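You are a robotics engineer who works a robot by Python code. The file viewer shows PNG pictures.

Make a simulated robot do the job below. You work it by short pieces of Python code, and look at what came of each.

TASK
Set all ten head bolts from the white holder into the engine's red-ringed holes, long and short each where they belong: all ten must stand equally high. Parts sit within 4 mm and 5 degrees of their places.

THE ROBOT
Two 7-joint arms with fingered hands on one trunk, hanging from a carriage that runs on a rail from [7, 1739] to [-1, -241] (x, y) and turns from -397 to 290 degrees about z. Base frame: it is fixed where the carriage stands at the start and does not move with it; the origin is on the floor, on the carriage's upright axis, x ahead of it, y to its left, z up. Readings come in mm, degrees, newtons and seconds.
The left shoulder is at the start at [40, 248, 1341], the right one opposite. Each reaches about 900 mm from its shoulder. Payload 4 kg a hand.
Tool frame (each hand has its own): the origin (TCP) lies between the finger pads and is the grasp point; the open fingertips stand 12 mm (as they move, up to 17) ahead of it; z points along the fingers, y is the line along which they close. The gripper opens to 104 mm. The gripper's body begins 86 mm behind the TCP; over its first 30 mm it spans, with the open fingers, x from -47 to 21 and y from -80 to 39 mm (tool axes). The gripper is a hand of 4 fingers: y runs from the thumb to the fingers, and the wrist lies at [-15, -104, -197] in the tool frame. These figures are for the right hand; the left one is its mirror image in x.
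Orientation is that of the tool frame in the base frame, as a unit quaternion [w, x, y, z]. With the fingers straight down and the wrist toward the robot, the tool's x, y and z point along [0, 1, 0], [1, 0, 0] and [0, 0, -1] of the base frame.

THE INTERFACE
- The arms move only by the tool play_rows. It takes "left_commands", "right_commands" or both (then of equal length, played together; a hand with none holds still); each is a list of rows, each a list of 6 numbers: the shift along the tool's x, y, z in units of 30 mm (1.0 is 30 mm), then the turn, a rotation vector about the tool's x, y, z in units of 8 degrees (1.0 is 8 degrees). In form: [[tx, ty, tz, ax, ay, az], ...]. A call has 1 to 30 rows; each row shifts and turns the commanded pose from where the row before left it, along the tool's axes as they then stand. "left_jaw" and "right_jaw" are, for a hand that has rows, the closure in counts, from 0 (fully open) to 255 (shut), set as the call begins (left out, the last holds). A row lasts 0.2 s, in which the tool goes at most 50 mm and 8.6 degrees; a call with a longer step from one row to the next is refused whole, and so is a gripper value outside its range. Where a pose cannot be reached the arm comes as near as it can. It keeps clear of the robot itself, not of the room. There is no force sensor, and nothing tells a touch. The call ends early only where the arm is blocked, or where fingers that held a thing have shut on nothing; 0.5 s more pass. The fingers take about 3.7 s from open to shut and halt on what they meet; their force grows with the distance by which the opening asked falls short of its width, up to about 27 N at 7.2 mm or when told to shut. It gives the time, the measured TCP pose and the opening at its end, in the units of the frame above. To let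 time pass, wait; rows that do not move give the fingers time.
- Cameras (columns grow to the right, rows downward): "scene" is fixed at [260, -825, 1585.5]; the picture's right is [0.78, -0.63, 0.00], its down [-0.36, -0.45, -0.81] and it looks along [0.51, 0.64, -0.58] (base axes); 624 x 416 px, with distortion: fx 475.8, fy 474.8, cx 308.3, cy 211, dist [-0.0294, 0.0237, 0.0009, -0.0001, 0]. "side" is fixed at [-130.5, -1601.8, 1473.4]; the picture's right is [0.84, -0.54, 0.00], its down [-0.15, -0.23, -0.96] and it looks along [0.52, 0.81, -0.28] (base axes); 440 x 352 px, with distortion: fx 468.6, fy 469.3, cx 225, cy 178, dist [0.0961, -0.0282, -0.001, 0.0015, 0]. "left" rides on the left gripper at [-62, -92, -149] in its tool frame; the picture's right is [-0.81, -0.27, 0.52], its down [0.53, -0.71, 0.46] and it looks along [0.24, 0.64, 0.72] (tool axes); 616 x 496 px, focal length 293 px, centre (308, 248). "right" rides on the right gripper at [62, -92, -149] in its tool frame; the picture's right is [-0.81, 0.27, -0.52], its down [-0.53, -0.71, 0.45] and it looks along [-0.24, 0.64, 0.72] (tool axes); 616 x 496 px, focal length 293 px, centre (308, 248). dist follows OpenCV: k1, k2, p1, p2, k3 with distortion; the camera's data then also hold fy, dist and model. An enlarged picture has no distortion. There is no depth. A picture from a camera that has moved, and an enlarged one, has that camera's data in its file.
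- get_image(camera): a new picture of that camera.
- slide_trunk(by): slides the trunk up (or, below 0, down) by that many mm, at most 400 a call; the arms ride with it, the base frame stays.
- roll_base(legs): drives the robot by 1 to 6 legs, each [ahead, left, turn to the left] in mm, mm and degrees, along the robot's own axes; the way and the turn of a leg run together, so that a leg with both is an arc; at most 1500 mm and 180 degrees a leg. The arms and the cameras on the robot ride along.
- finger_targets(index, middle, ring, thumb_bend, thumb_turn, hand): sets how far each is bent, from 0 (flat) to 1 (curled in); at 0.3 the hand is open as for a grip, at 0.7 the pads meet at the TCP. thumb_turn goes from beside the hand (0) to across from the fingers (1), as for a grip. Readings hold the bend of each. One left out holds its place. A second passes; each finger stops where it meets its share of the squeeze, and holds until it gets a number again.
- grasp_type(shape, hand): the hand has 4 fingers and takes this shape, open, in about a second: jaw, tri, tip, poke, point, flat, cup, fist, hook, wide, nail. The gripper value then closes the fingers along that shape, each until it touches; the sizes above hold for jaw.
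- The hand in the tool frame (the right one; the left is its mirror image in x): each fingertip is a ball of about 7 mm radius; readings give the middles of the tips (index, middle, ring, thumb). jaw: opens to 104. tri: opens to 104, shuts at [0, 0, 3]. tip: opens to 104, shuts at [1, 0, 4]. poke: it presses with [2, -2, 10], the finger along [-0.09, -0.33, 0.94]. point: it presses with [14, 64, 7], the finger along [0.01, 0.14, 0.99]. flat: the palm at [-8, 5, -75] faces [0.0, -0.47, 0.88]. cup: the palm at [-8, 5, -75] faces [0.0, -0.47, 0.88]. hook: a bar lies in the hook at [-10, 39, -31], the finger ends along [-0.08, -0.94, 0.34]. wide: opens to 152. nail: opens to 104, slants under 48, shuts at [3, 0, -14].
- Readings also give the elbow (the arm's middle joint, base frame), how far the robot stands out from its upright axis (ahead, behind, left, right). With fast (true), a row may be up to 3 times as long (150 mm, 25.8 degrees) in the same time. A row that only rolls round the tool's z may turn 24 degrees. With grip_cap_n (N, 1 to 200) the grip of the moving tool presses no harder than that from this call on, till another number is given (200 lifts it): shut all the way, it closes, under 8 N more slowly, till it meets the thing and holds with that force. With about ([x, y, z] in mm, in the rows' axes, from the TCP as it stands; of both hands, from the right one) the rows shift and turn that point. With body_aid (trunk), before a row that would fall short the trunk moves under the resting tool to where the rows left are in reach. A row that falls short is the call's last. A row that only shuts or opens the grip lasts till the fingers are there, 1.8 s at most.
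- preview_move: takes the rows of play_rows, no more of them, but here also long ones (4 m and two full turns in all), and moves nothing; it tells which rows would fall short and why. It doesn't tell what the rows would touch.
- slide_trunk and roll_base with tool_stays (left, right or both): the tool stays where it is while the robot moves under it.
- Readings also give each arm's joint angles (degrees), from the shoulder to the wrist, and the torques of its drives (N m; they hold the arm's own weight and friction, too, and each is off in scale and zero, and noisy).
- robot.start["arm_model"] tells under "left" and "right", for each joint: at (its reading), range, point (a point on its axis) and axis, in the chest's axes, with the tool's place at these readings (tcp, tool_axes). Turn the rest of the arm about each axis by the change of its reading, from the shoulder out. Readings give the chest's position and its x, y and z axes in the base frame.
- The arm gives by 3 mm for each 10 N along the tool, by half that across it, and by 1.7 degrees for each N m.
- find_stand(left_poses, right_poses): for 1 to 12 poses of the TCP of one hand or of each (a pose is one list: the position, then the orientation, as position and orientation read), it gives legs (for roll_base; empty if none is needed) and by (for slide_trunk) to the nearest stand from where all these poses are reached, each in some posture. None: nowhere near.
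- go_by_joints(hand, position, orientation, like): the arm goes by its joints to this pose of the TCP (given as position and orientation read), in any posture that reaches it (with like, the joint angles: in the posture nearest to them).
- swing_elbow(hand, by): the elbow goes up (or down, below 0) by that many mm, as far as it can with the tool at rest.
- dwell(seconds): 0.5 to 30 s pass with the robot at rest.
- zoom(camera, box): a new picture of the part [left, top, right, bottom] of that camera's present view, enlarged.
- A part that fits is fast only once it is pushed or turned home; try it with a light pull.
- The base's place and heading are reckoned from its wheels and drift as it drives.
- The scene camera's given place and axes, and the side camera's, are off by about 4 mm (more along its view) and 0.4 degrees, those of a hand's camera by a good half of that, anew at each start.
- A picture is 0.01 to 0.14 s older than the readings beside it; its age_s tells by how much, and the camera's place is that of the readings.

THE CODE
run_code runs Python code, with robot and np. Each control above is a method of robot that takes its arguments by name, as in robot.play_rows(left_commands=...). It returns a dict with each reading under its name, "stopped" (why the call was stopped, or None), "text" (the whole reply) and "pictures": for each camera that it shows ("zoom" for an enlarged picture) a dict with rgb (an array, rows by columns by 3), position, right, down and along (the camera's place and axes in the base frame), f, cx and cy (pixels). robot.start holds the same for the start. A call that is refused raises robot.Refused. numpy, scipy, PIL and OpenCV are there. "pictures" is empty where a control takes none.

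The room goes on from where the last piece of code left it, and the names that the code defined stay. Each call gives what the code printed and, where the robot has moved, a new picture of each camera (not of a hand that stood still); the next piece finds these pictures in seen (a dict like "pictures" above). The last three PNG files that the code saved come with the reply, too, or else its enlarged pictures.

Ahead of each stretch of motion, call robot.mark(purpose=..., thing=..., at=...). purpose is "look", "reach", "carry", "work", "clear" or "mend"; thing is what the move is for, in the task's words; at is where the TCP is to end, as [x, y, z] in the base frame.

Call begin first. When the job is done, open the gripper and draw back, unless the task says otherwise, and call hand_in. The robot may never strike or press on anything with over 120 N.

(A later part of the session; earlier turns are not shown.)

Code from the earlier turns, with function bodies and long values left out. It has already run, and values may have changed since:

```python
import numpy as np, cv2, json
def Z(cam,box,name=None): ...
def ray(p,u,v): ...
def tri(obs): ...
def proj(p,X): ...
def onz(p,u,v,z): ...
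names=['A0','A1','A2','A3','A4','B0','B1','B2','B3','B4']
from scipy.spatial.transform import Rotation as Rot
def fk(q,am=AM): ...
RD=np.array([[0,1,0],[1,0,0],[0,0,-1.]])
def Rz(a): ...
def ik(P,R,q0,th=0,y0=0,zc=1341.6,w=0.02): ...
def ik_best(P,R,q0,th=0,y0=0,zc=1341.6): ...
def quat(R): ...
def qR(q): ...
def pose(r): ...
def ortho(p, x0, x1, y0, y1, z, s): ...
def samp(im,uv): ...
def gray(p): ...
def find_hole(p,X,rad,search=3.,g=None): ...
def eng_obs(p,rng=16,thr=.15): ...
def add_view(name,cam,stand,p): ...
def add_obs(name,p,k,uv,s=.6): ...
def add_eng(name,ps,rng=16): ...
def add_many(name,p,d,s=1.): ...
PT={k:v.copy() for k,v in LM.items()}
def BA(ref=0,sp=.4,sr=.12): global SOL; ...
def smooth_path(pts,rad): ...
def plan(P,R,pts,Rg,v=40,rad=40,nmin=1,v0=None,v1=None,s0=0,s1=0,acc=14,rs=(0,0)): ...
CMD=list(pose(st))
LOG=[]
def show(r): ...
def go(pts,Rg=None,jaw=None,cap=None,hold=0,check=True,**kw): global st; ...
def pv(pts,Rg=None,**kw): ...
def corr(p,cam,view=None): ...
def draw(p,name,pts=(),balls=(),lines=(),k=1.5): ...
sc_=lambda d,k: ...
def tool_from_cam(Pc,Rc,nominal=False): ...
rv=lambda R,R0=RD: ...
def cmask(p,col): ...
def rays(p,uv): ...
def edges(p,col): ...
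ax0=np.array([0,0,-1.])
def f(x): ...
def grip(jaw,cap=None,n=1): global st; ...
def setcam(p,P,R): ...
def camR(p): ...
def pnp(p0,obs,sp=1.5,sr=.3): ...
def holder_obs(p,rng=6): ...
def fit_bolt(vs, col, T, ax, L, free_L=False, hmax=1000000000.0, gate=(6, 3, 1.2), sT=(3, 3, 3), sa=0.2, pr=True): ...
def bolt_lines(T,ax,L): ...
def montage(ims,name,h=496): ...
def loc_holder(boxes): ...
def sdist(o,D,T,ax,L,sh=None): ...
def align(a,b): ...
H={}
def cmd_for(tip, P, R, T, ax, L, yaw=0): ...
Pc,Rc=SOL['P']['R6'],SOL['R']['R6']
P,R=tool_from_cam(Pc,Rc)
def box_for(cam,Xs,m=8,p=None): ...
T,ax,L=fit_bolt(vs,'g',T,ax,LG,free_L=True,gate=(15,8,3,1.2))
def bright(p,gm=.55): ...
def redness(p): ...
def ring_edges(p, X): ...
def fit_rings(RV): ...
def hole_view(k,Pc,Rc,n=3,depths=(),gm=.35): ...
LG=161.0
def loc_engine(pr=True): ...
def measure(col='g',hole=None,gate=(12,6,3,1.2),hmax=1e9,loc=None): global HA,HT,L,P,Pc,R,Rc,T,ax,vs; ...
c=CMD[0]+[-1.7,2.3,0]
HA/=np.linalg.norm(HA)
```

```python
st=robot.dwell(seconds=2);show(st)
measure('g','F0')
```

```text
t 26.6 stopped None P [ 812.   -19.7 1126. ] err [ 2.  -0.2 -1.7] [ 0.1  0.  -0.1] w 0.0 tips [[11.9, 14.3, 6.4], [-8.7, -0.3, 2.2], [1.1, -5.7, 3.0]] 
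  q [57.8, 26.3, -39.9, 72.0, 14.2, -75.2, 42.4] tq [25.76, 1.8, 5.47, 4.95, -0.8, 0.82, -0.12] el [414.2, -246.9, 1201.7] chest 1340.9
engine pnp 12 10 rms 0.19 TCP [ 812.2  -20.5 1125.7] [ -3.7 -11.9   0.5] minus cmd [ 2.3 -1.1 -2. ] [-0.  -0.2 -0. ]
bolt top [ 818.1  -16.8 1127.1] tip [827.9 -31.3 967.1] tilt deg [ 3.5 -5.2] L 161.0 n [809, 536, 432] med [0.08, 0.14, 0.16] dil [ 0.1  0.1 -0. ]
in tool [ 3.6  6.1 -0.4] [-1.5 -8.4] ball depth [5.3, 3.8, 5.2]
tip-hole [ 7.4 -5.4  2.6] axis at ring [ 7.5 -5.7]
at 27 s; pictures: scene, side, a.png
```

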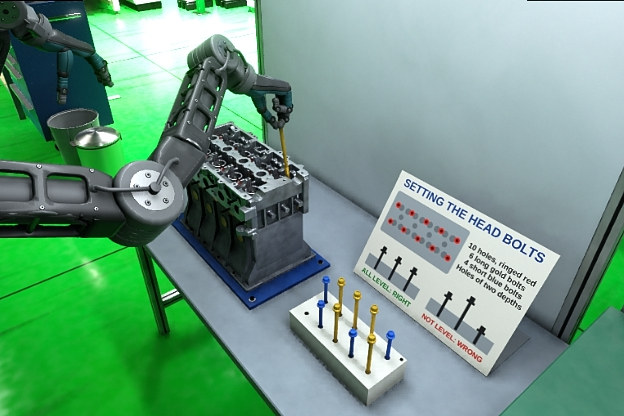

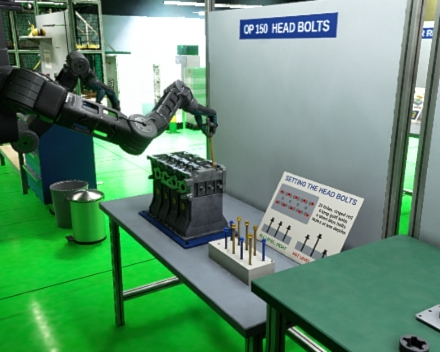

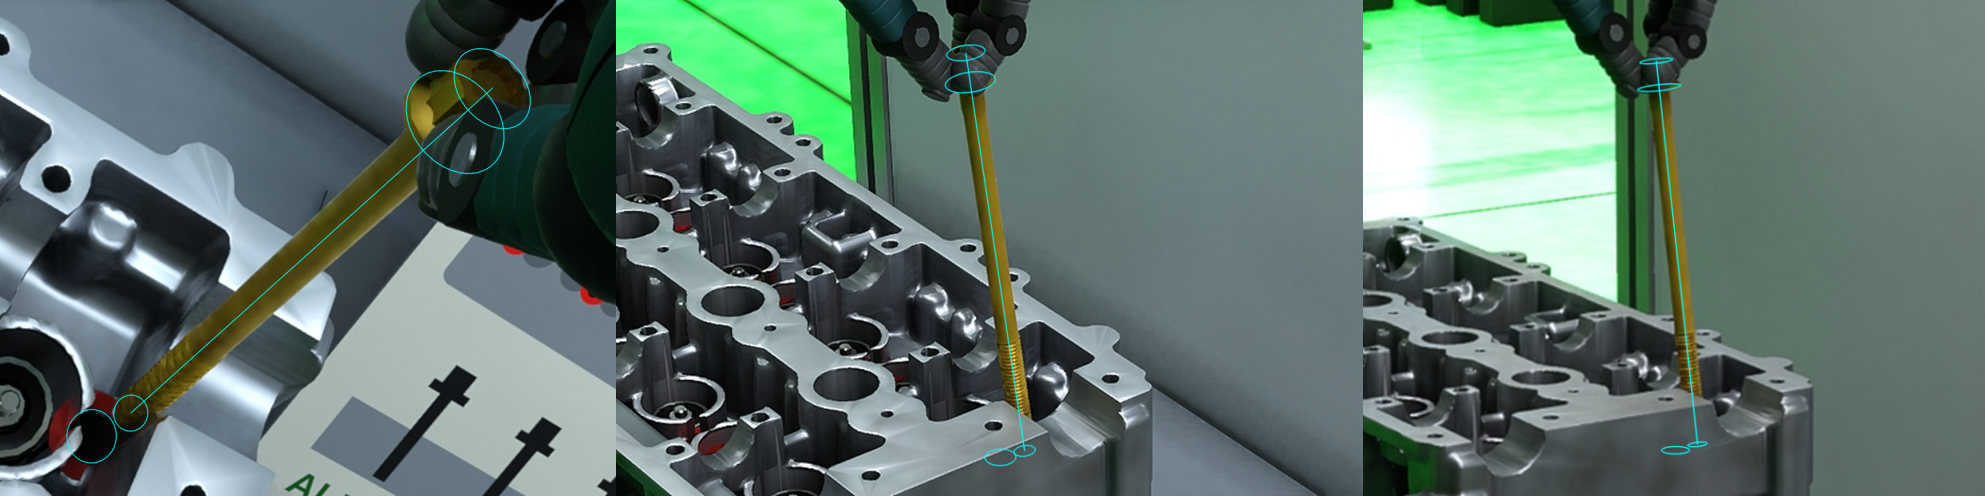

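```python
Pg,Rg=cmd_for(H['F0']+[0,0,4.5],P,R,T,ax,L)
go([Pg],Rg,v=4,nmin=3)
measure('g','F0')
```

```text
3 rows t 27.7 stopped None P [ 813.7  -28.5 1127.9] err [ 1.4 -0.1 -2.7] [-0.1 -0.1 -0.1] w 0.0 tips [[9.6, 13.3, 6.0], [-9.0, 1.3, 2.3], [2.3, -5.2, 1.7]] 
  q [57.7, 27.1, -36.3, 70.8, 19.8, -74.8, 40.6] tq [26.41, 1.99, 5.62, 5.33, -0.6, 0.79, -0.15] el [413.9, -253.3, 1201.0] chest 1340.9
{"right joints allow a turn about the tool's z of": [70.0, -80.0]}
engine pnp 16 12 rms 0.39 TCP [ 814.   -29.4 1128.8] [ 1.4 -8.6  0.2] minus cmd [ 1.7 -1.  -1.7] [-0.1 -0.3  0. ]
bolt top [ 820.2  -26.1 1130.1] tip [820.9 -27.8 969.1] tilt deg [ 0.3 -0.6] L 161.0 n [817, 502, 419] med [0.1, 0.24, 0.3] dil [ 0.2 -0.  -0. ]
in tool [ 3.2  6.3 -0.3] [-2.  -8.3] ball depth [5.0, 3.7, 3.6]
tip-hole [ 0.4 -2.   4.7] axis at ring [ 0.4 -2. ]
at 28 s; pictures: scene, right, side, a.png
```

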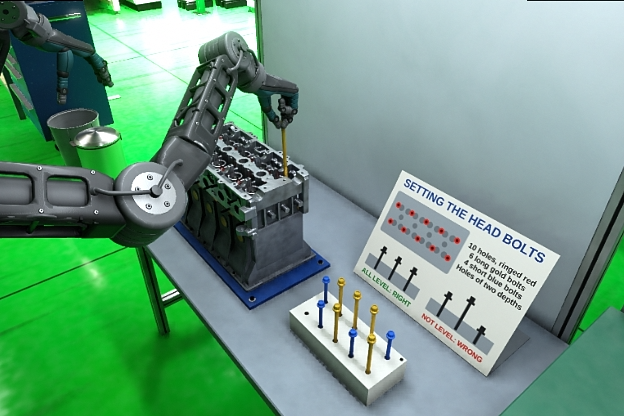

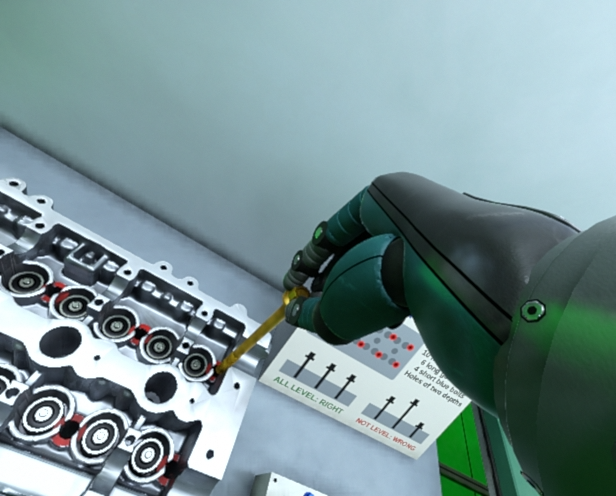

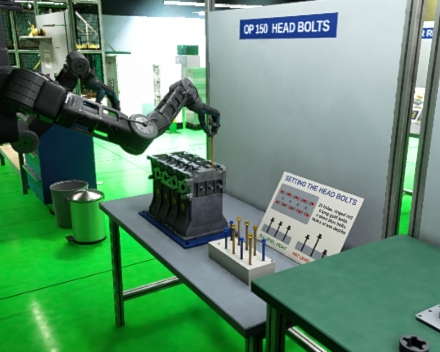

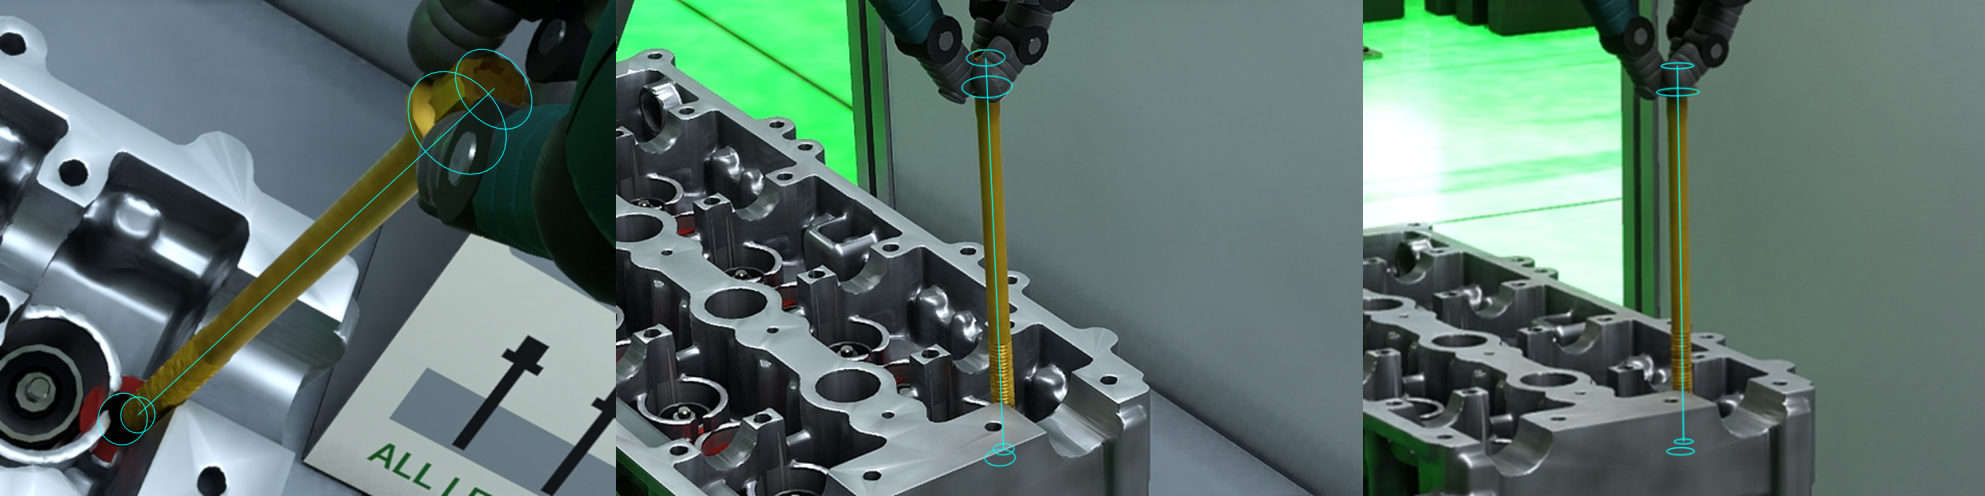

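```python
robot.mark(purpose='carry',thing='long head bolt into a red-ringed hole',at=[814,-27,1050])
c=CMD[0]+[-.3,1.7,0]
go([c+[0,0,-1],c+[0,0,-13]],v=4,rad=1)
measure('g','F0',hmax=150)
```

```text
4 rows t 28.9 stopped None P [ 814.5  -25.  1114.6] err [ 2.5  1.7 -3. ] [-0.1  0.1 -0.2] w 0.0 tips [[10.8, 13.9, 6.1], [-9.0, 1.3, 2.3], [1.1, -5.3, 2.2]] 
  q [56.8, 26.6, -36.6, 70.2, 19.1, -73.6, 41.2] tq [25.71, 2.04, 5.14, 5.41, -0.69, 0.92, -0.11] el [409.7, -253.5, 1198.7] chest 1340.9
{"right joints allow a turn about the tool's z of": [70.0, -80.0]}
engine pnp 14 10 rms 0.26 TCP [ 813.8  -26.9 1115.6] [ 1.4 -8.3  0.1] minus cmd [ 1.8 -0.2 -2. ] [-0.1 -0.  -0. ]
bolt top [ 819.9  -23.3 1117.1] tip [820.  -25.3 956.1] tilt deg [ 0.  -0.7] L 161.0 n [756, 492, 405] med [0.09, 0.13, 0.16] dil [ 0.1  0.1 -0. ]
in tool [ 3.5  6.3 -0.5] [-2.1 -8.2] ball depth [5.2, 4.0, 4.4]
tip-hole [-0.5  0.6 -8.3] axis at ring [-0.5  0.7]
at 29 s; pictures: scene, right, side, a.png
```

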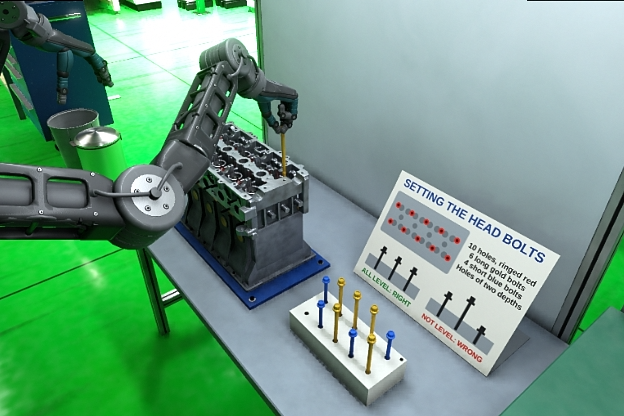

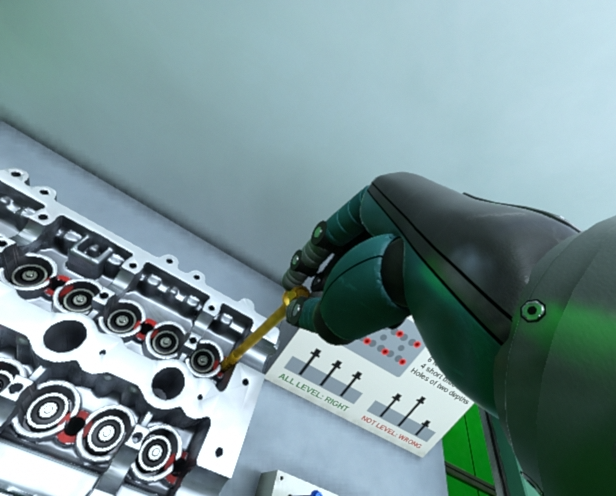

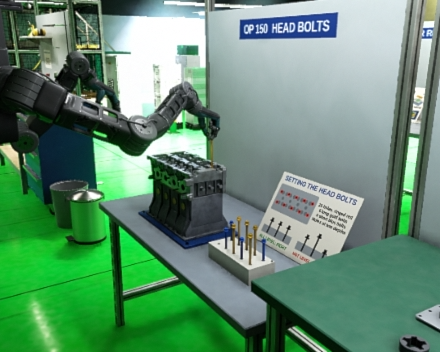

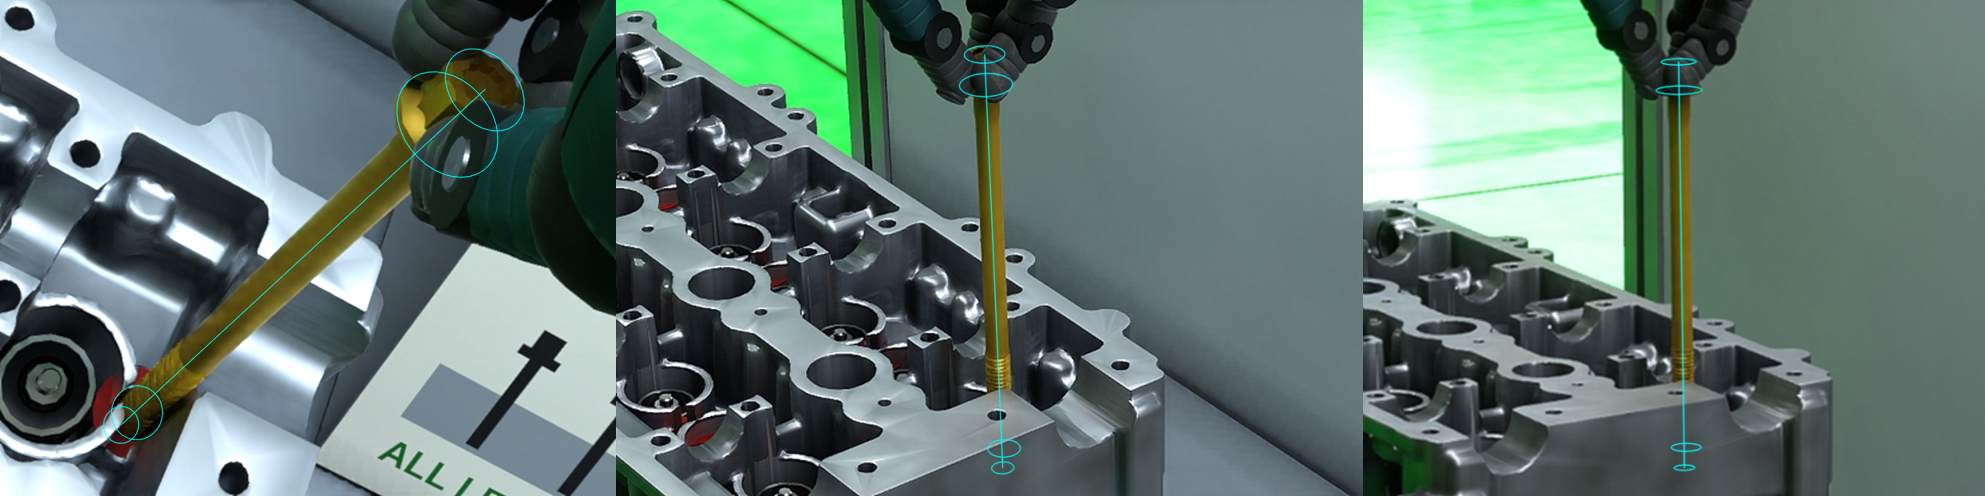

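```python
tq0=st['right_joint torques'][0];depth=8.3
for i,dz in enumerate([24,14,14,14,14,14,12]):
    go([CMD[0]+([.4,-1.8,-dz] if i==0 else [0,0,-dz])],align(ax,ax0)@CMD[1] if i==0 else None,v=9);depth+=dz
    print('depth',depth)
    if tq0-st['right_joint torques'][0]>3 or st['right_position'][2]-CMD[0][2]>1: break
measure('g','F0',hmax=min(150,161-depth))
```

```text
4 rows t 30.1 stopped None P [ 813.6  -27.6 1092.3] err [ 1.2  0.9 -1.3] [ 0.1  0.1 -0.1] w 0.0 tips [[10.8, 13.9, 6.1], [-9.0, 1.3, 2.3], [1.1, -5.3, 2.2]] 
  q [54.6, 26.8, -36.3, 69.7, 18.8, -71.0, 41.8] tq [25.32, 2.26, 5.22, 5.38, -0.64, 0.92, -0.13] el [406.6, -250.5, 1189.1] chest 1340.9
{"right joints allow a turn about the tool's z of": [70.0, -80.0]}
depth 32.3
2 rows t 31.0 stopped None P [ 811.8  -27.3 1079.5] err [-0.6  1.2 -0.1] [-0.1  0.3 -0.1] w 0.0 tips [[10.8, 13.9, 6.1], [-9.0, 1.3, 2.3], [1.1, -5.3, 2.2]] 
  q [54.0, 27.4, -37.7, 69.6, 19.1, -69.6, 43.0] tq [26.09, 2.21, 5.58, 4.93, -0.68, 0.96, -0.16] el [406.1, -258.0, 1184.3] chest 1342.1
{"right joints allow a turn about the tool's z of": [70.0, -80.0]}
depth 46.3
2 rows t 31.9 stopped None P [ 813.   -29.4 1064. ] err [ 0.6 -0.9 -1.6] [-0.1  0.3 -0.1] w 0.0 tips [[10.8, 13.9, 6.1], [-9.0, 1.3, 2.3], [1.1, -5.3, 2.2]] 
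  q [53.0, 27.1, -37.9, 68.6, 18.5, -67.9, 43.4] tq [24.91, 3.0, 5.36, 5.45, -0.6, 0.95, -0.16] el [406.7, -257.2, 1183.2] chest 1342.1
{"right joints allow a turn about the tool's z of": [60.0, -80.0]}
depth 60.3
2 rows t 32.8 stopped None P [ 811.5  -29.9 1050.3] err [-0.9 -1.4 -1.3] [-0.1  0.3 -0.1] w 0.0 tips [[10.8, 13.9, 6.1], [-9.0, 1.3, 2.3], [1.1, -5.3, 2.2]] 
  q [52.0, 26.9, -38.0, 67.7, 17.9, -66.3, 43.7] tq [25.16, 2.22, 5.16, 5.25, -0.67, 0.96, -0.11] el [400.8, -256.3, 1178.8] chest 1342.1
{"right joints allow a turn about the tool's z of": [60.0, -80.0]}
depth 74.3
2 rows t 33.5 stopped None P [ 815.1  -29.  1038.6] err [ 2.7 -0.5  1. ] [-0.  0. -0.] w 0.0 tips [[10.8, 13.9, 6.1], [-9.0, 1.3, 2.3], [1.1, -5.3, 2.2]] 
  q [51.2, 26.5, -38.1, 66.7, 17.3, -64.6, 44.0] tq [22.11, 2.8, 4.41, 4.45, -0.34, 0.49, -0.18] el [402.1, -256.3, 1173.6] chest 1342.2
{"right joints allow a turn about the tool's z of": [60.0, -80.0]}
depth 88.3
engine pnp 10 9 rms 0.20 TCP [ 814.7  -30.8 1037.9] [ 2.2 -8.2  0.1] minus cmd [ 2.3 -2.3  0.3] [-0.  0.  0.]
bolt top [ 820.9  -26.9 1039.9] tip [819.8 -27.9 878.9] tilt deg [-0.4 -0.3] L 161.0 n [702, 299, 219] med [0.18, 0.13, 0.08] dil [0.  0.1 0. ]
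in tool [ 3.9  6.5 -1. ] [-2.5 -8.6] ball depth [5.5, 4.5, 5.0]
tip-hole [ -0.7  -2.  -85.5] axis at ring [-0.1 -1.5]
at 34 s; pictures: scene, right, side, a.png
```

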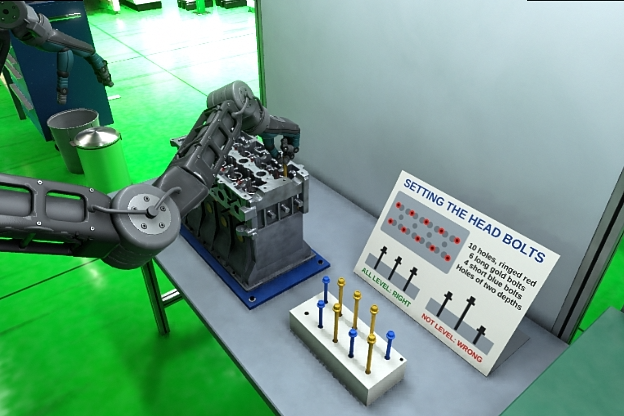

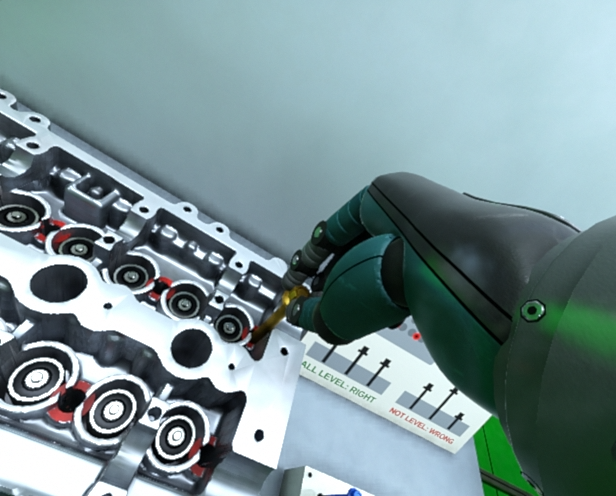

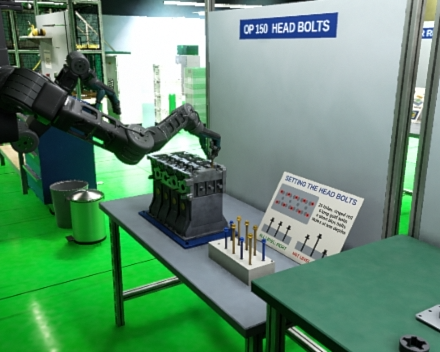

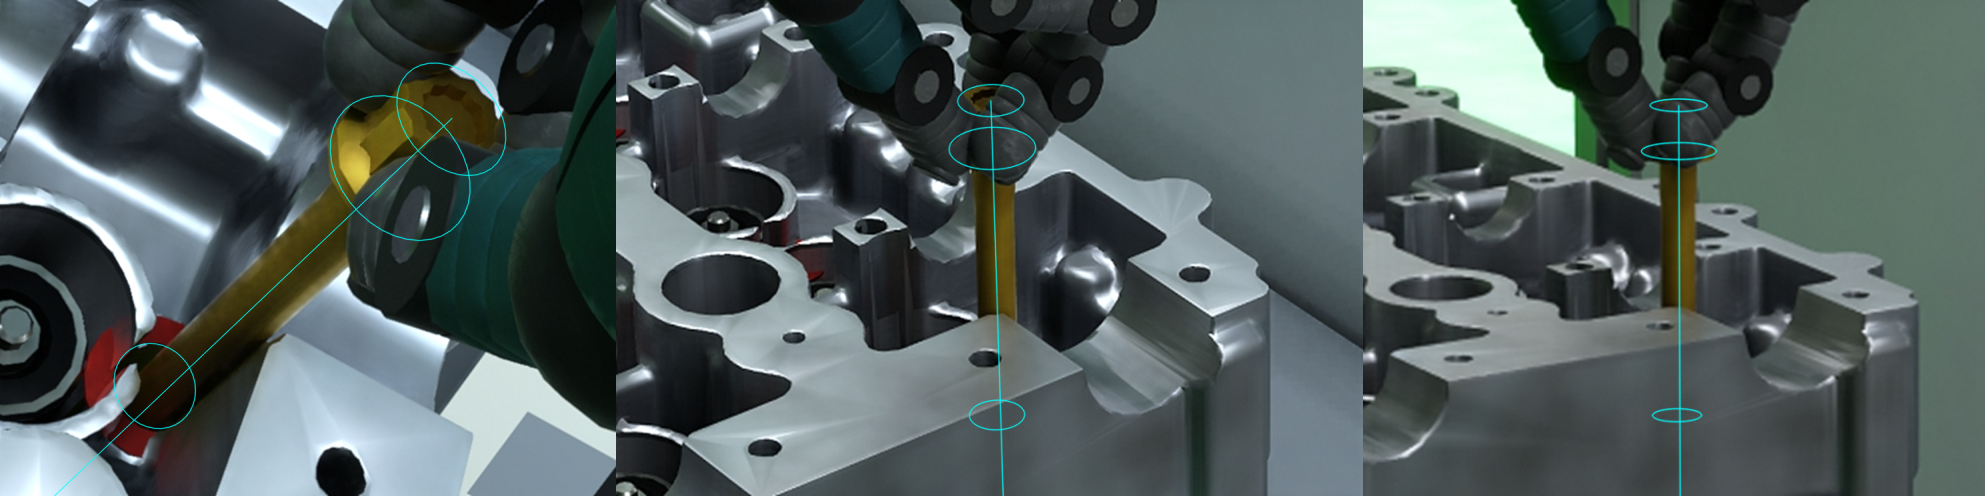

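```python
def go(pts,Rg=None,jaw=None,cap=None,hold=0,pre=0,**kw):
    global st
    Rg=CMD[1] if Rg is None else Rg
    rows=[[0.]*6]*pre+plan(CMD[0],CMD[1],pts,Rg,**kw)+[[0.]*6]*hold
    assert len(rows)<=30,len(rows)
    if np.linalg.norm(np.array(pts[-1])-CMD[0])>60:
        t_=robot.preview_move(right_commands=rows)['text']
        assert 'every row is in reach' in t_,t_
    a=dict(right_commands=rows)
    if jaw is not None:a['right_jaw']=jaw
    if cap is not None:a['grip_cap_n']=cap
    st=robot.play_rows(**a);CMD[0]=np.array(pts[-1],float);CMD[1]=Rg;LOG.append((CMD[0].copy(),Rg.copy(),{k:v for k,v in st.items() if k!='pictures'}))
    print(len(rows),'rows',end=' ');show(st);return st
def show(r):
    P,R=pose(r)
    print('t',r['time_s'],'stopped',r['stopped'],'P',P,'err',P-CMD[0],np.degrees(Rot.from_matrix(R@CMD[1].T).as_rotvec()),'w',r['right_gripper_width'],'tips',[r['right_fingertips'][i] for i in (0,1,3)],'\n  q',r['right_joint angles'],'tq',r['right_joint torques'],'el',r['right_elbow'],'chest',r['chest position'][2])
    ex=[k for k in r if k not in robot.start and 'joints allow' not in k]
    if ex: print({k:r[k] for k in ex})
robot.mark(purpose='clear',thing='long head bolt set in its hole',at=[790,-60,1130])
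go([CMD[0]+[0,0,55],[790,-60,1130]],Rz(-5)@RD,jaw=185,pre=1,v=30,rs=(25,0))
def look_set(keys,name='a.png'):
    out={};ims=[]
    for k,col in keys:
        T_=np.r_[H[k][:2],1040];ends=[T_+[0,0,35],T_-[0,0,50]]
        v_=[corr(Z('scene',box_for('scene',ends)),'scene'),corr(Z('side',box_for('side',ends,6)),'side')]
        full=setcam(robot.start['pictures']['right'],Pc,Rc);u=proj(full,T_)[0]
        if 10<u[0]<600 and 10<u[1]<486 and (T_-Pc)@Rc[:,2]>0: v_.insert(0,setcam(Z('right',box_for('right',ends,20,full)),Pc,Rc))
        print(k,end=' ');out[k]=fit_bolt(v_,col,T_,ax0,LG if col=='g' else LB,hmax=45,sa=.03)
        ims+=[draw(p,None,lines=bolt_lines(*out[k])[:2]) for p in v_]
    montage(ims[:3],name);return out
Pc,Rc,P,R=loc_engine();look_set([('F0','g')])
montage([hole_view(k,Pc,Rc,depths=(53.5,85.5)) for k in ('N0','N1')],'b.png')
```

```text
7 rows t 36.2 stopped None P [ 791.4  -60.  1125.7] err [ 1.4  0.  -4.3] [-0.2  0.3 -0.2] w 29.6 tips [[8.4, 21.3, 3.9], [-8.9, 22.6, 3.9], [0.7, -21.4, 3.0]] 
  q [58.3, 28.2, -34.6, 70.9, 22.5, -85.1, 41.1] tq [25.6, 2.1, 4.83, 4.67, -0.58, 0.67, -0.17] el [417.4, -259.1, 1207.2] chest 1342.1
engine pnp 17 13 rms 0.47 TCP [ 791.9  -61.7 1126.1] [-0.3  0.1 -5.2] minus cmd [ 1.9 -1.7 -3.9] [-0.3  0.1 -0.2]
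F0 bolt top [ 818.8  -27.  1040.4] tip [818.3 -29.8 879.4] tilt deg [-0.2 -1. ] L 161.0 n [442, 354, 276] med [0.15, 0.11, 0.14] dil [0.1 0.2 0.1]
at 36 s; pictures: scene, right, side, a.png, b.png
```

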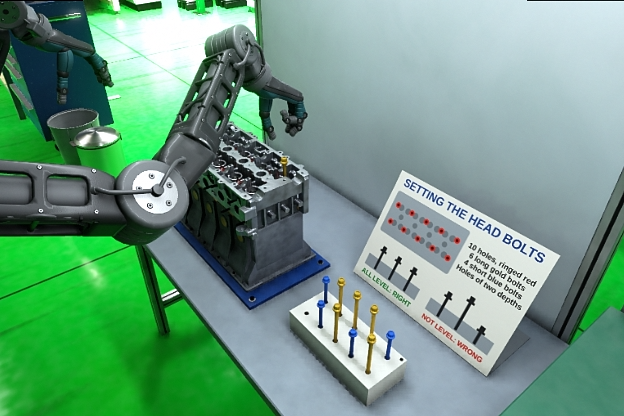

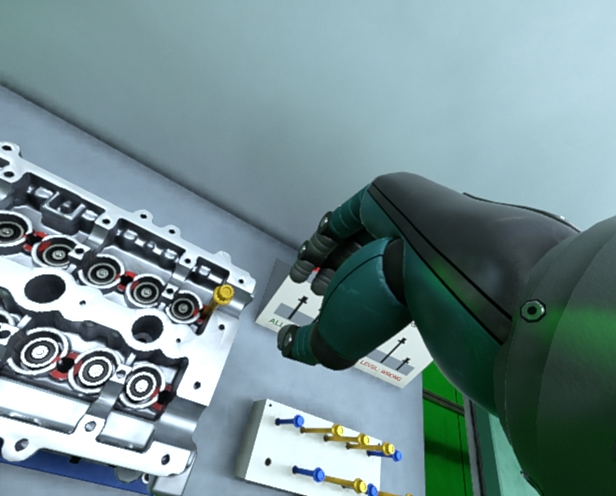

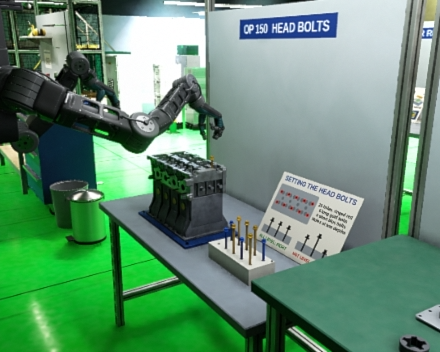

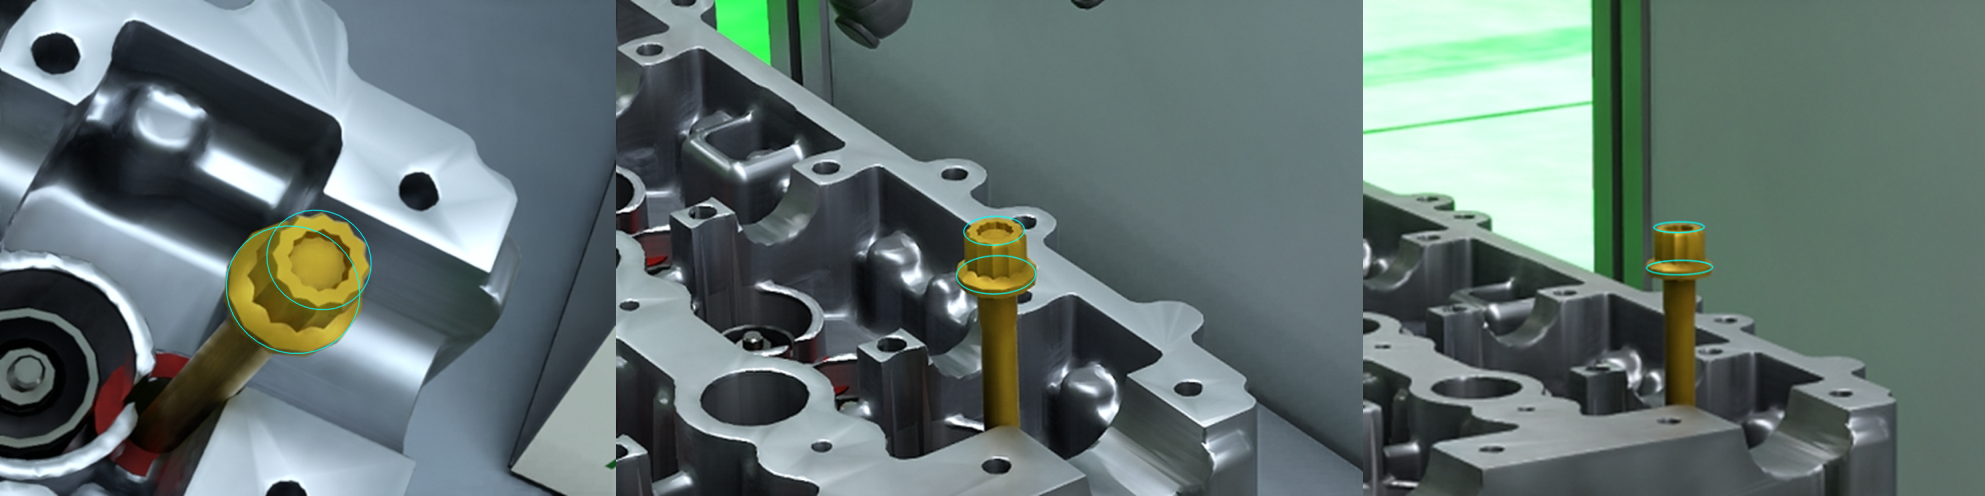

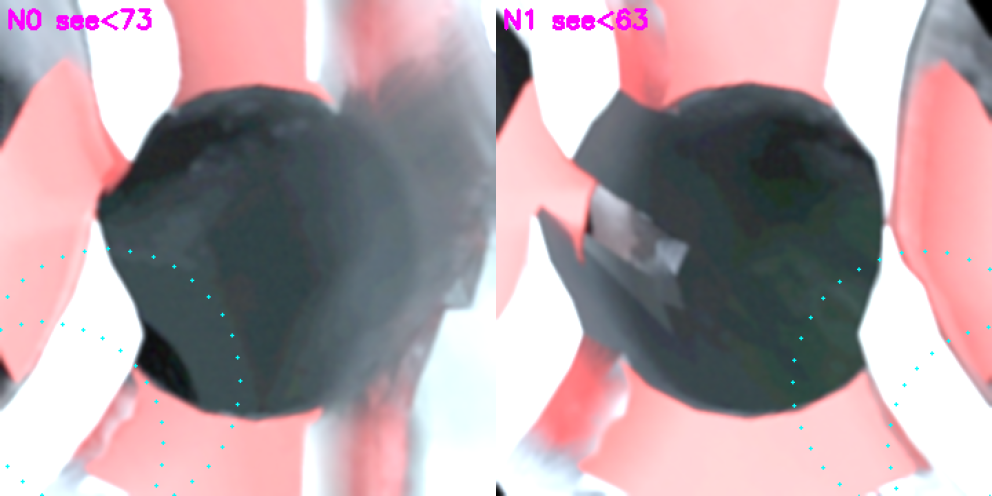

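```python
robot.mark(purpose='reach',thing='second long head bolt in the white holder',at=[776,-285,872])
Pb,Rb=P.copy(),R.copy()
st=robot.roll_base(legs=[[0,0,35]],tool_stays='right');print(st['text'])
Pc,Rc,P,R=loc_engine()
```

```text
time_s: 43.5
left_position: [266.8, 481.2, 1200.0]
left_orientation: [0.0, 0.305, 0.952, 0.001]
left_gripper_width: 103.8
left_shape: jaw
left_bend: [0.3, 0.3, 0.3, 0.3, 0.97]
left_fingertips: [[-6.5, 57.6, 2.8], [11.6, 58.8, 4.5], [27.9, 59.8, -0.9], [-0.1, -58.9, 1.9]]
left_joint angles: [43.1, -0.8, -26.8, 109.5, 2.3, -115.2, 27.8]
left_joint torques: [18.71, -3.28, 1.13, 5.41, -0.18, 0.58, 0.36]
left_elbow: [-23.6, 360.6, 1124.7]
right_position: [791.7, -62.7, 1125.9]
right_orientation: [-0.001, 0.738, 0.675, -0.001]
right_gripper_width: 29.6
right_shape: tri
right_bend: [0.59, 0.59, 0.95, 0.58, 1.0]
right_fingertips: [[8.4, 21.3, 3.9], [-8.9, 22.6, 3.9], [-24.5, -7.4, -55.0], [0.7, -21.4, 3.0]]
right_joint angles: [-20.0, 61.6, 40.1, 104.4, 37.4, -88.8, 49.4]
right_joint torques: [6.66, 13.57, 7.14, 2.86, -0.62, 0.66, -0.2]
right_elbow: [449.0, -301.7, 1204.3]
trunk travel left (down, up): [-463.0, 300.0]
robot x, y, heading: [-0.7, 1.5, 54.5]
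stands out: [623.0, 94.0, 312.0, 741.0]
chest position: [1.1, 0.2, 1340.3]
chest axes: [[0.5794, 0.8151, 0.0001], [-0.8151, 0.5794, 0.0], [0.0, -0.0001, 1.0]]
engine pnp 12 10 rms 0.44 TCP [ 791.5  -64.  1126.2] [ 0.   0.1 -5.1] minus cmd [ 1.5 -4.  -3.8] [ 0.   0.1 -0.1]
at 43 s; pictures: scene, left, side, 212_zoom.png, 213_zoom.png, 214_zoom.png
```

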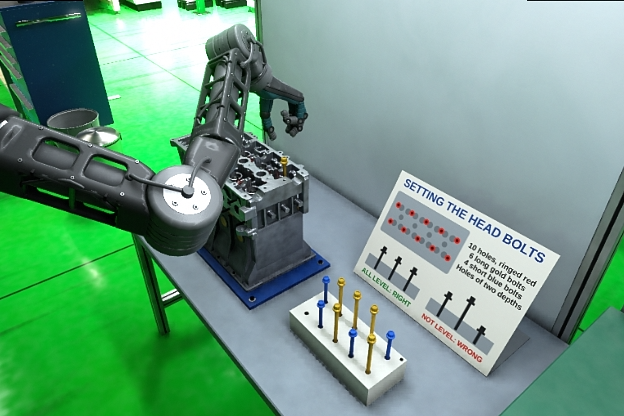

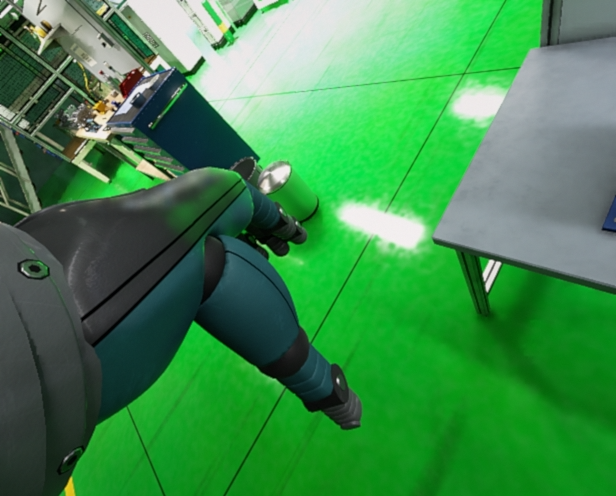

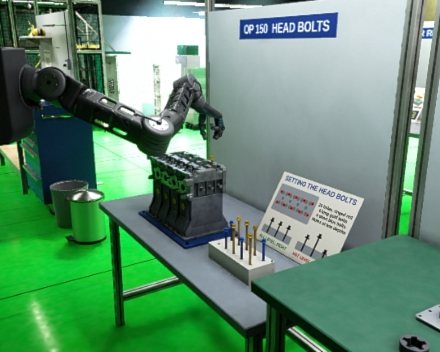

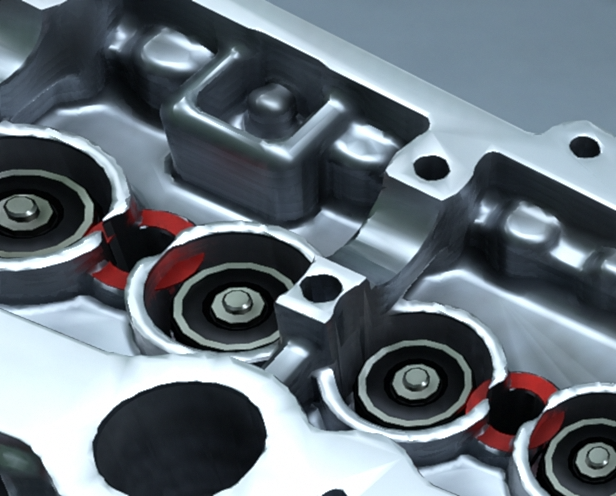

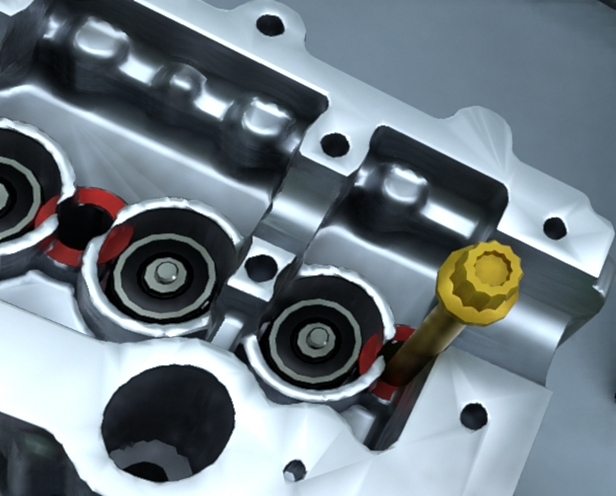

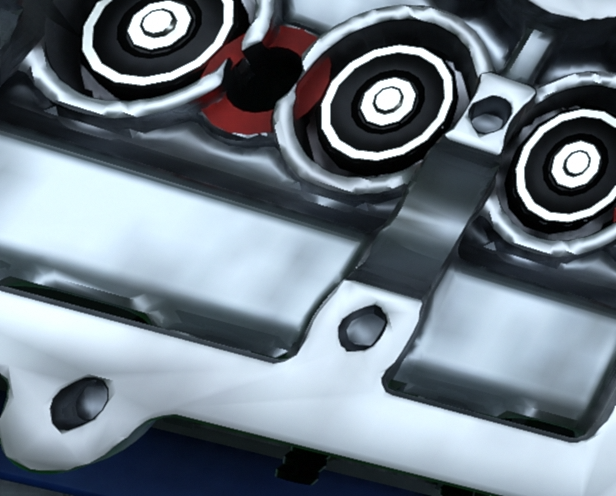

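```python
CMD[0]=P.copy();CMD[1]=R.copy()
COL=dict(A0='g',A1='b',A2='g',A3='b',A4='g',B0='b',B1='g',B2='g',B3='g',B4='b');LB=129.
GT=np.array([2.0,.8,-1.2])
def auto_boxes(U,w=150,h=120,n=4,m=10):
    out=[]
    for i in range(n):
        if not len(U): break
        ins=lambda b:((U>np.array(b)+m)&(U<np.array(b)+[w-m,h-m])).all(1)
        best=max(((x,y) for x in range(0,617-w,8) for y in range(0,497-h,8)),key=lambda b:ins(b).sum())
        if not ins(best).any(): break
        U=U[~ins(best)];out.append([best[0],best[1],best[0]+w,best[1]+h])
    return out
def loc_hold():
    p=corr(robot.get_image(camera='right')['pictures']['right'],'right')
    ps,P,R=loc_holder(auto_boxes(proj(p,[PT['h'+n] for n in names])))
    return ps[0]['position'],camR(ps[0]),P,R
def see_bolt(n,name='a.png'):
    global Pc,Rc,P,R,T,ax
    Pc,Rc,P,R=loc_hold();col=COL[n];hm=100 if col=='g' else 68
    T=PT[n].copy();ends=[T,T-[0,0,hm]];full=setcam(robot.start['pictures']['right'],Pc,Rc)
    v_=[setcam(Z('right',box_for('right',ends,22,full)),Pc,Rc),corr(Z('scene',box_for('scene',ends+[T+[0,0,25]])),'scene'),corr(Z('side',box_for('side',ends+[T+[0,0,25]],6)),'side')]
    T,ax,L_=fit_bolt(v_,col,T,ax0,LG if col=='g' else LB,hmax=hm,gate=(4,2,1.2),sa=.03)
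    print('in tool',R.T@(T-P),np.degrees(R.T@ax)[:2])
    montage([draw(p,None,lines=bolt_lines(T,ax,hm+10)) for p in v_],name)
def grasp_pose(n,yaw):
    Rg=Rz(yaw)@RD;return PT[n]-Rg@GT,Rg
Pg,Rg=grasp_pose('B1',-10)
go([[785,-200,1090],Pg+[0,0,100],Pg+[0,0,24]],Rg,v=42,rad=70)
see_bolt('B1')
```

```text
12 rows t 46.4 stopped None P [ 773.6 -285.6  891.7] err [-1.2  1.  -2.4] [ 0.2  0.1 -0.1] w 29.6 tips [[8.4, 21.3, 3.9], [-8.9, 22.6, 3.9], [0.7, -21.4, 3.0]] 
  q [-30.6, 33.0, 52.9, 85.7, 29.6, -56.4, 23.9] tq [-0.58, 12.86, 5.51, 5.09, -0.29, 0.66, -0.12] el [319.6, -319.9, 1107.6] chest 1339.9
holder pnp ['hA1', 'hA2', 'hB0', 'hA2', 'hB2', 'hB4'] rms 0.80 TCP [ 774.7 -287.1  892.4] [ 0.   0.2 -9.8] minus cmd [-0.1 -0.5 -1.7] [0.  0.2 0.2]
bolt top [ 776.  -285.   871.8] tip [ 775.5 -284.9  710.8] tilt deg [-0.2  0. ] L 161.0 n [890, 465, 428] med [0.1, 0.14, 0.18] dil [-0.   0.  -0.1]
in tool [ 2.3  1.  20.5] [-0. -0.]
at 46 s; pictures: scene, right, side, a.png
```

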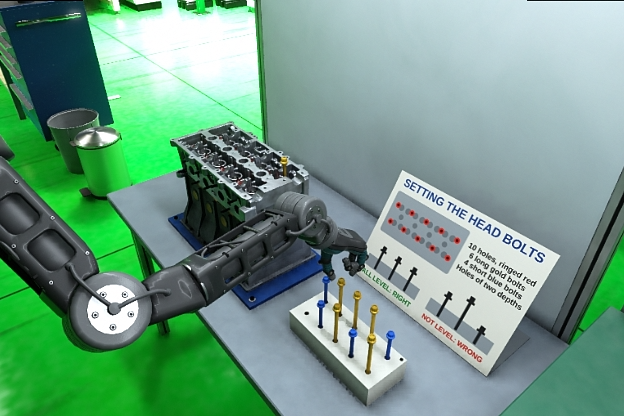

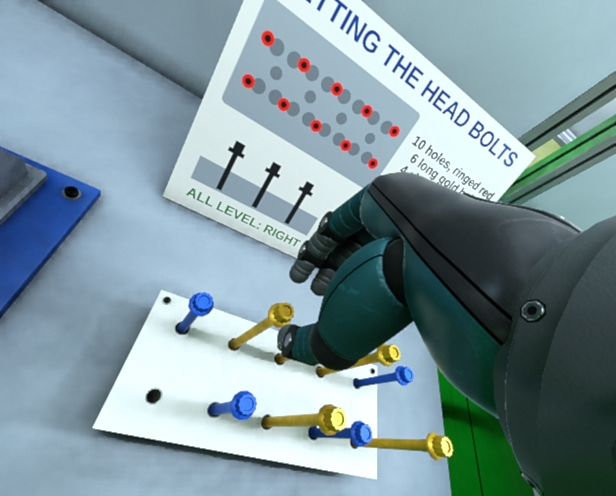

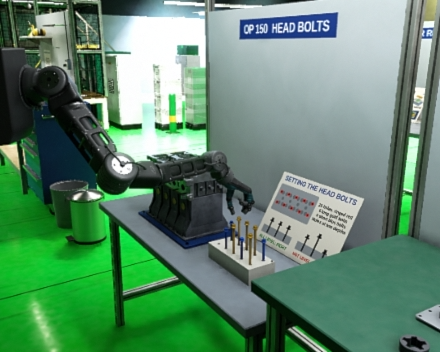

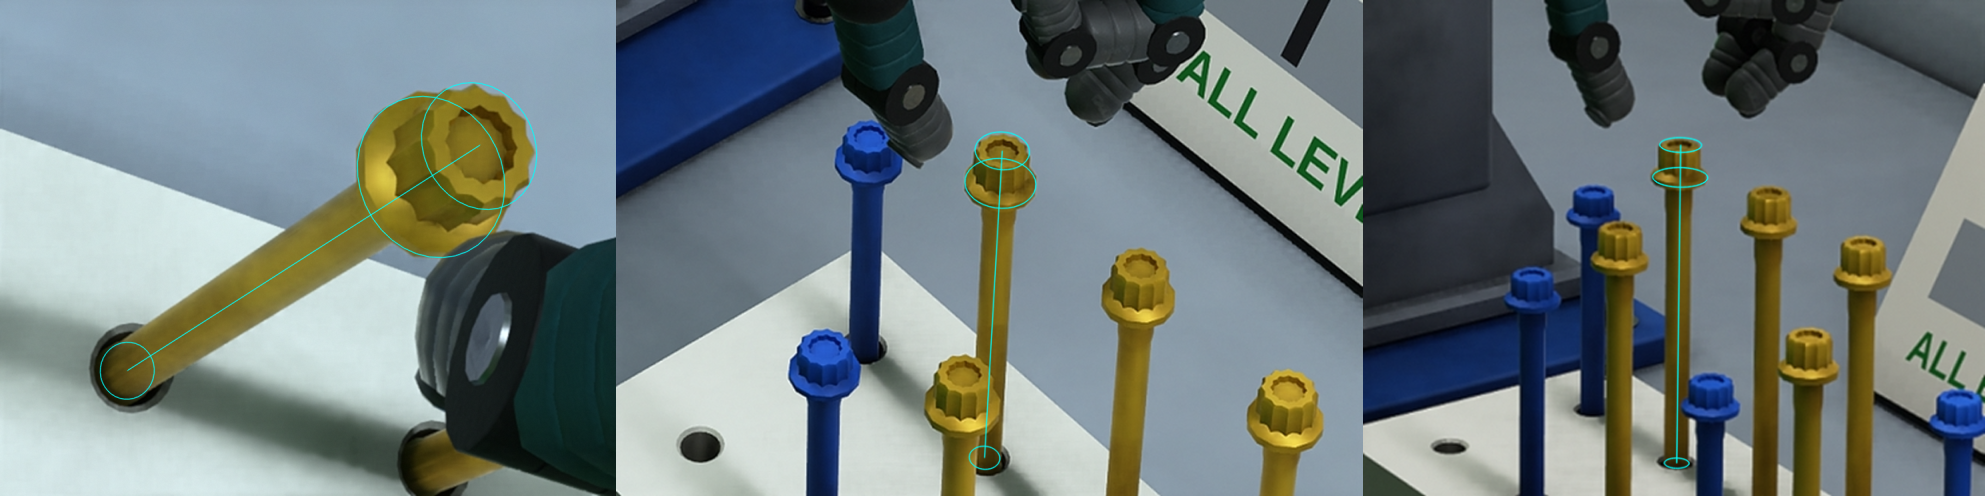

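```python
go([CMD[0]+T-(P+R@GT)],v=10)
see_bolt('B1','b.png')
grip(255,6)
see_bolt('B1')
```

```text
3 rows t 47.3 stopped None P [ 773.1 -284.4  871.3] err [-1.9  1.9 -1.1] [ 0.2  0.1 -0.1] w 29.6 tips [[8.4, 21.3, 3.9], [-8.9, 22.6, 3.9], [0.7, -21.4, 3.0]] 
  q [-29.4, 32.3, 51.1, 83.2, 28.5, -53.7, 23.8] tq [-0.26, 12.17, 5.63, 5.59, -0.31, 0.86, -0.14] el [315.6, -315.4, 1102.5] chest 1339.9
holder pnp ['hA1', 'hA2', 'hA2', 'hB4'] rms 0.85 TCP [ 773.7 -286.6  871.7] [  0.1   0.1 -10.1] minus cmd [-1.3 -0.3 -0.7] [ 0.1  0.1 -0.1]
bolt top [ 775.8 -285.2  871.9] tip [ 775.6 -284.9  710.9] tilt deg [-0.1  0.1] L 161.0 n [927, 466, 428] med [0.07, 0.14, 0.18] dil [ 0.   0.  -0.1]
in tool [ 1.8  1.8 -0.2] [0.  0.1]
t 49.0 stopped None P [ 773.3 -284.4  871.5] err [-1.7  1.9 -0.9] [ 0.2  0.1 -0.1] w 7.0 tips [[8.3, 6.7, 4.4], [-9.4, 9.8, 3.8], [0.5, -12.9, 3.2]] 
  q [-29.4, 32.3, 51.2, 83.3, 28.4, -53.7, 23.8] tq [-0.18, 12.56, 5.58, 5.67, -0.18, 0.74, -0.13] el [315.6, -315.4, 1102.5] chest 1339.9
holder pnp ['hA1', 'hA2', 'hB2', 'hB3', 'hA2', 'hB3', 'hB4'] rms 0.84 TCP [ 773.5 -286.4  871.4] [  0.2   0.1 -10.1] minus cmd [-1.6 -0.1 -1. ] [ 0.2  0.  -0.1]
bolt top [ 771.9 -286.   872.4] tip [ 776.3 -283.8  711.5] tilt deg [1.6 0.8] L 161.0 n [699, 402, 402] med [0.09, 0.17, 0.2] dil [-0.   0.1 -0.1]
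in tool [ 0.2 -1.6 -1. ] [0.9 1.5]
at 49 s; pictures: scene, right, side, b.png, a.png
```

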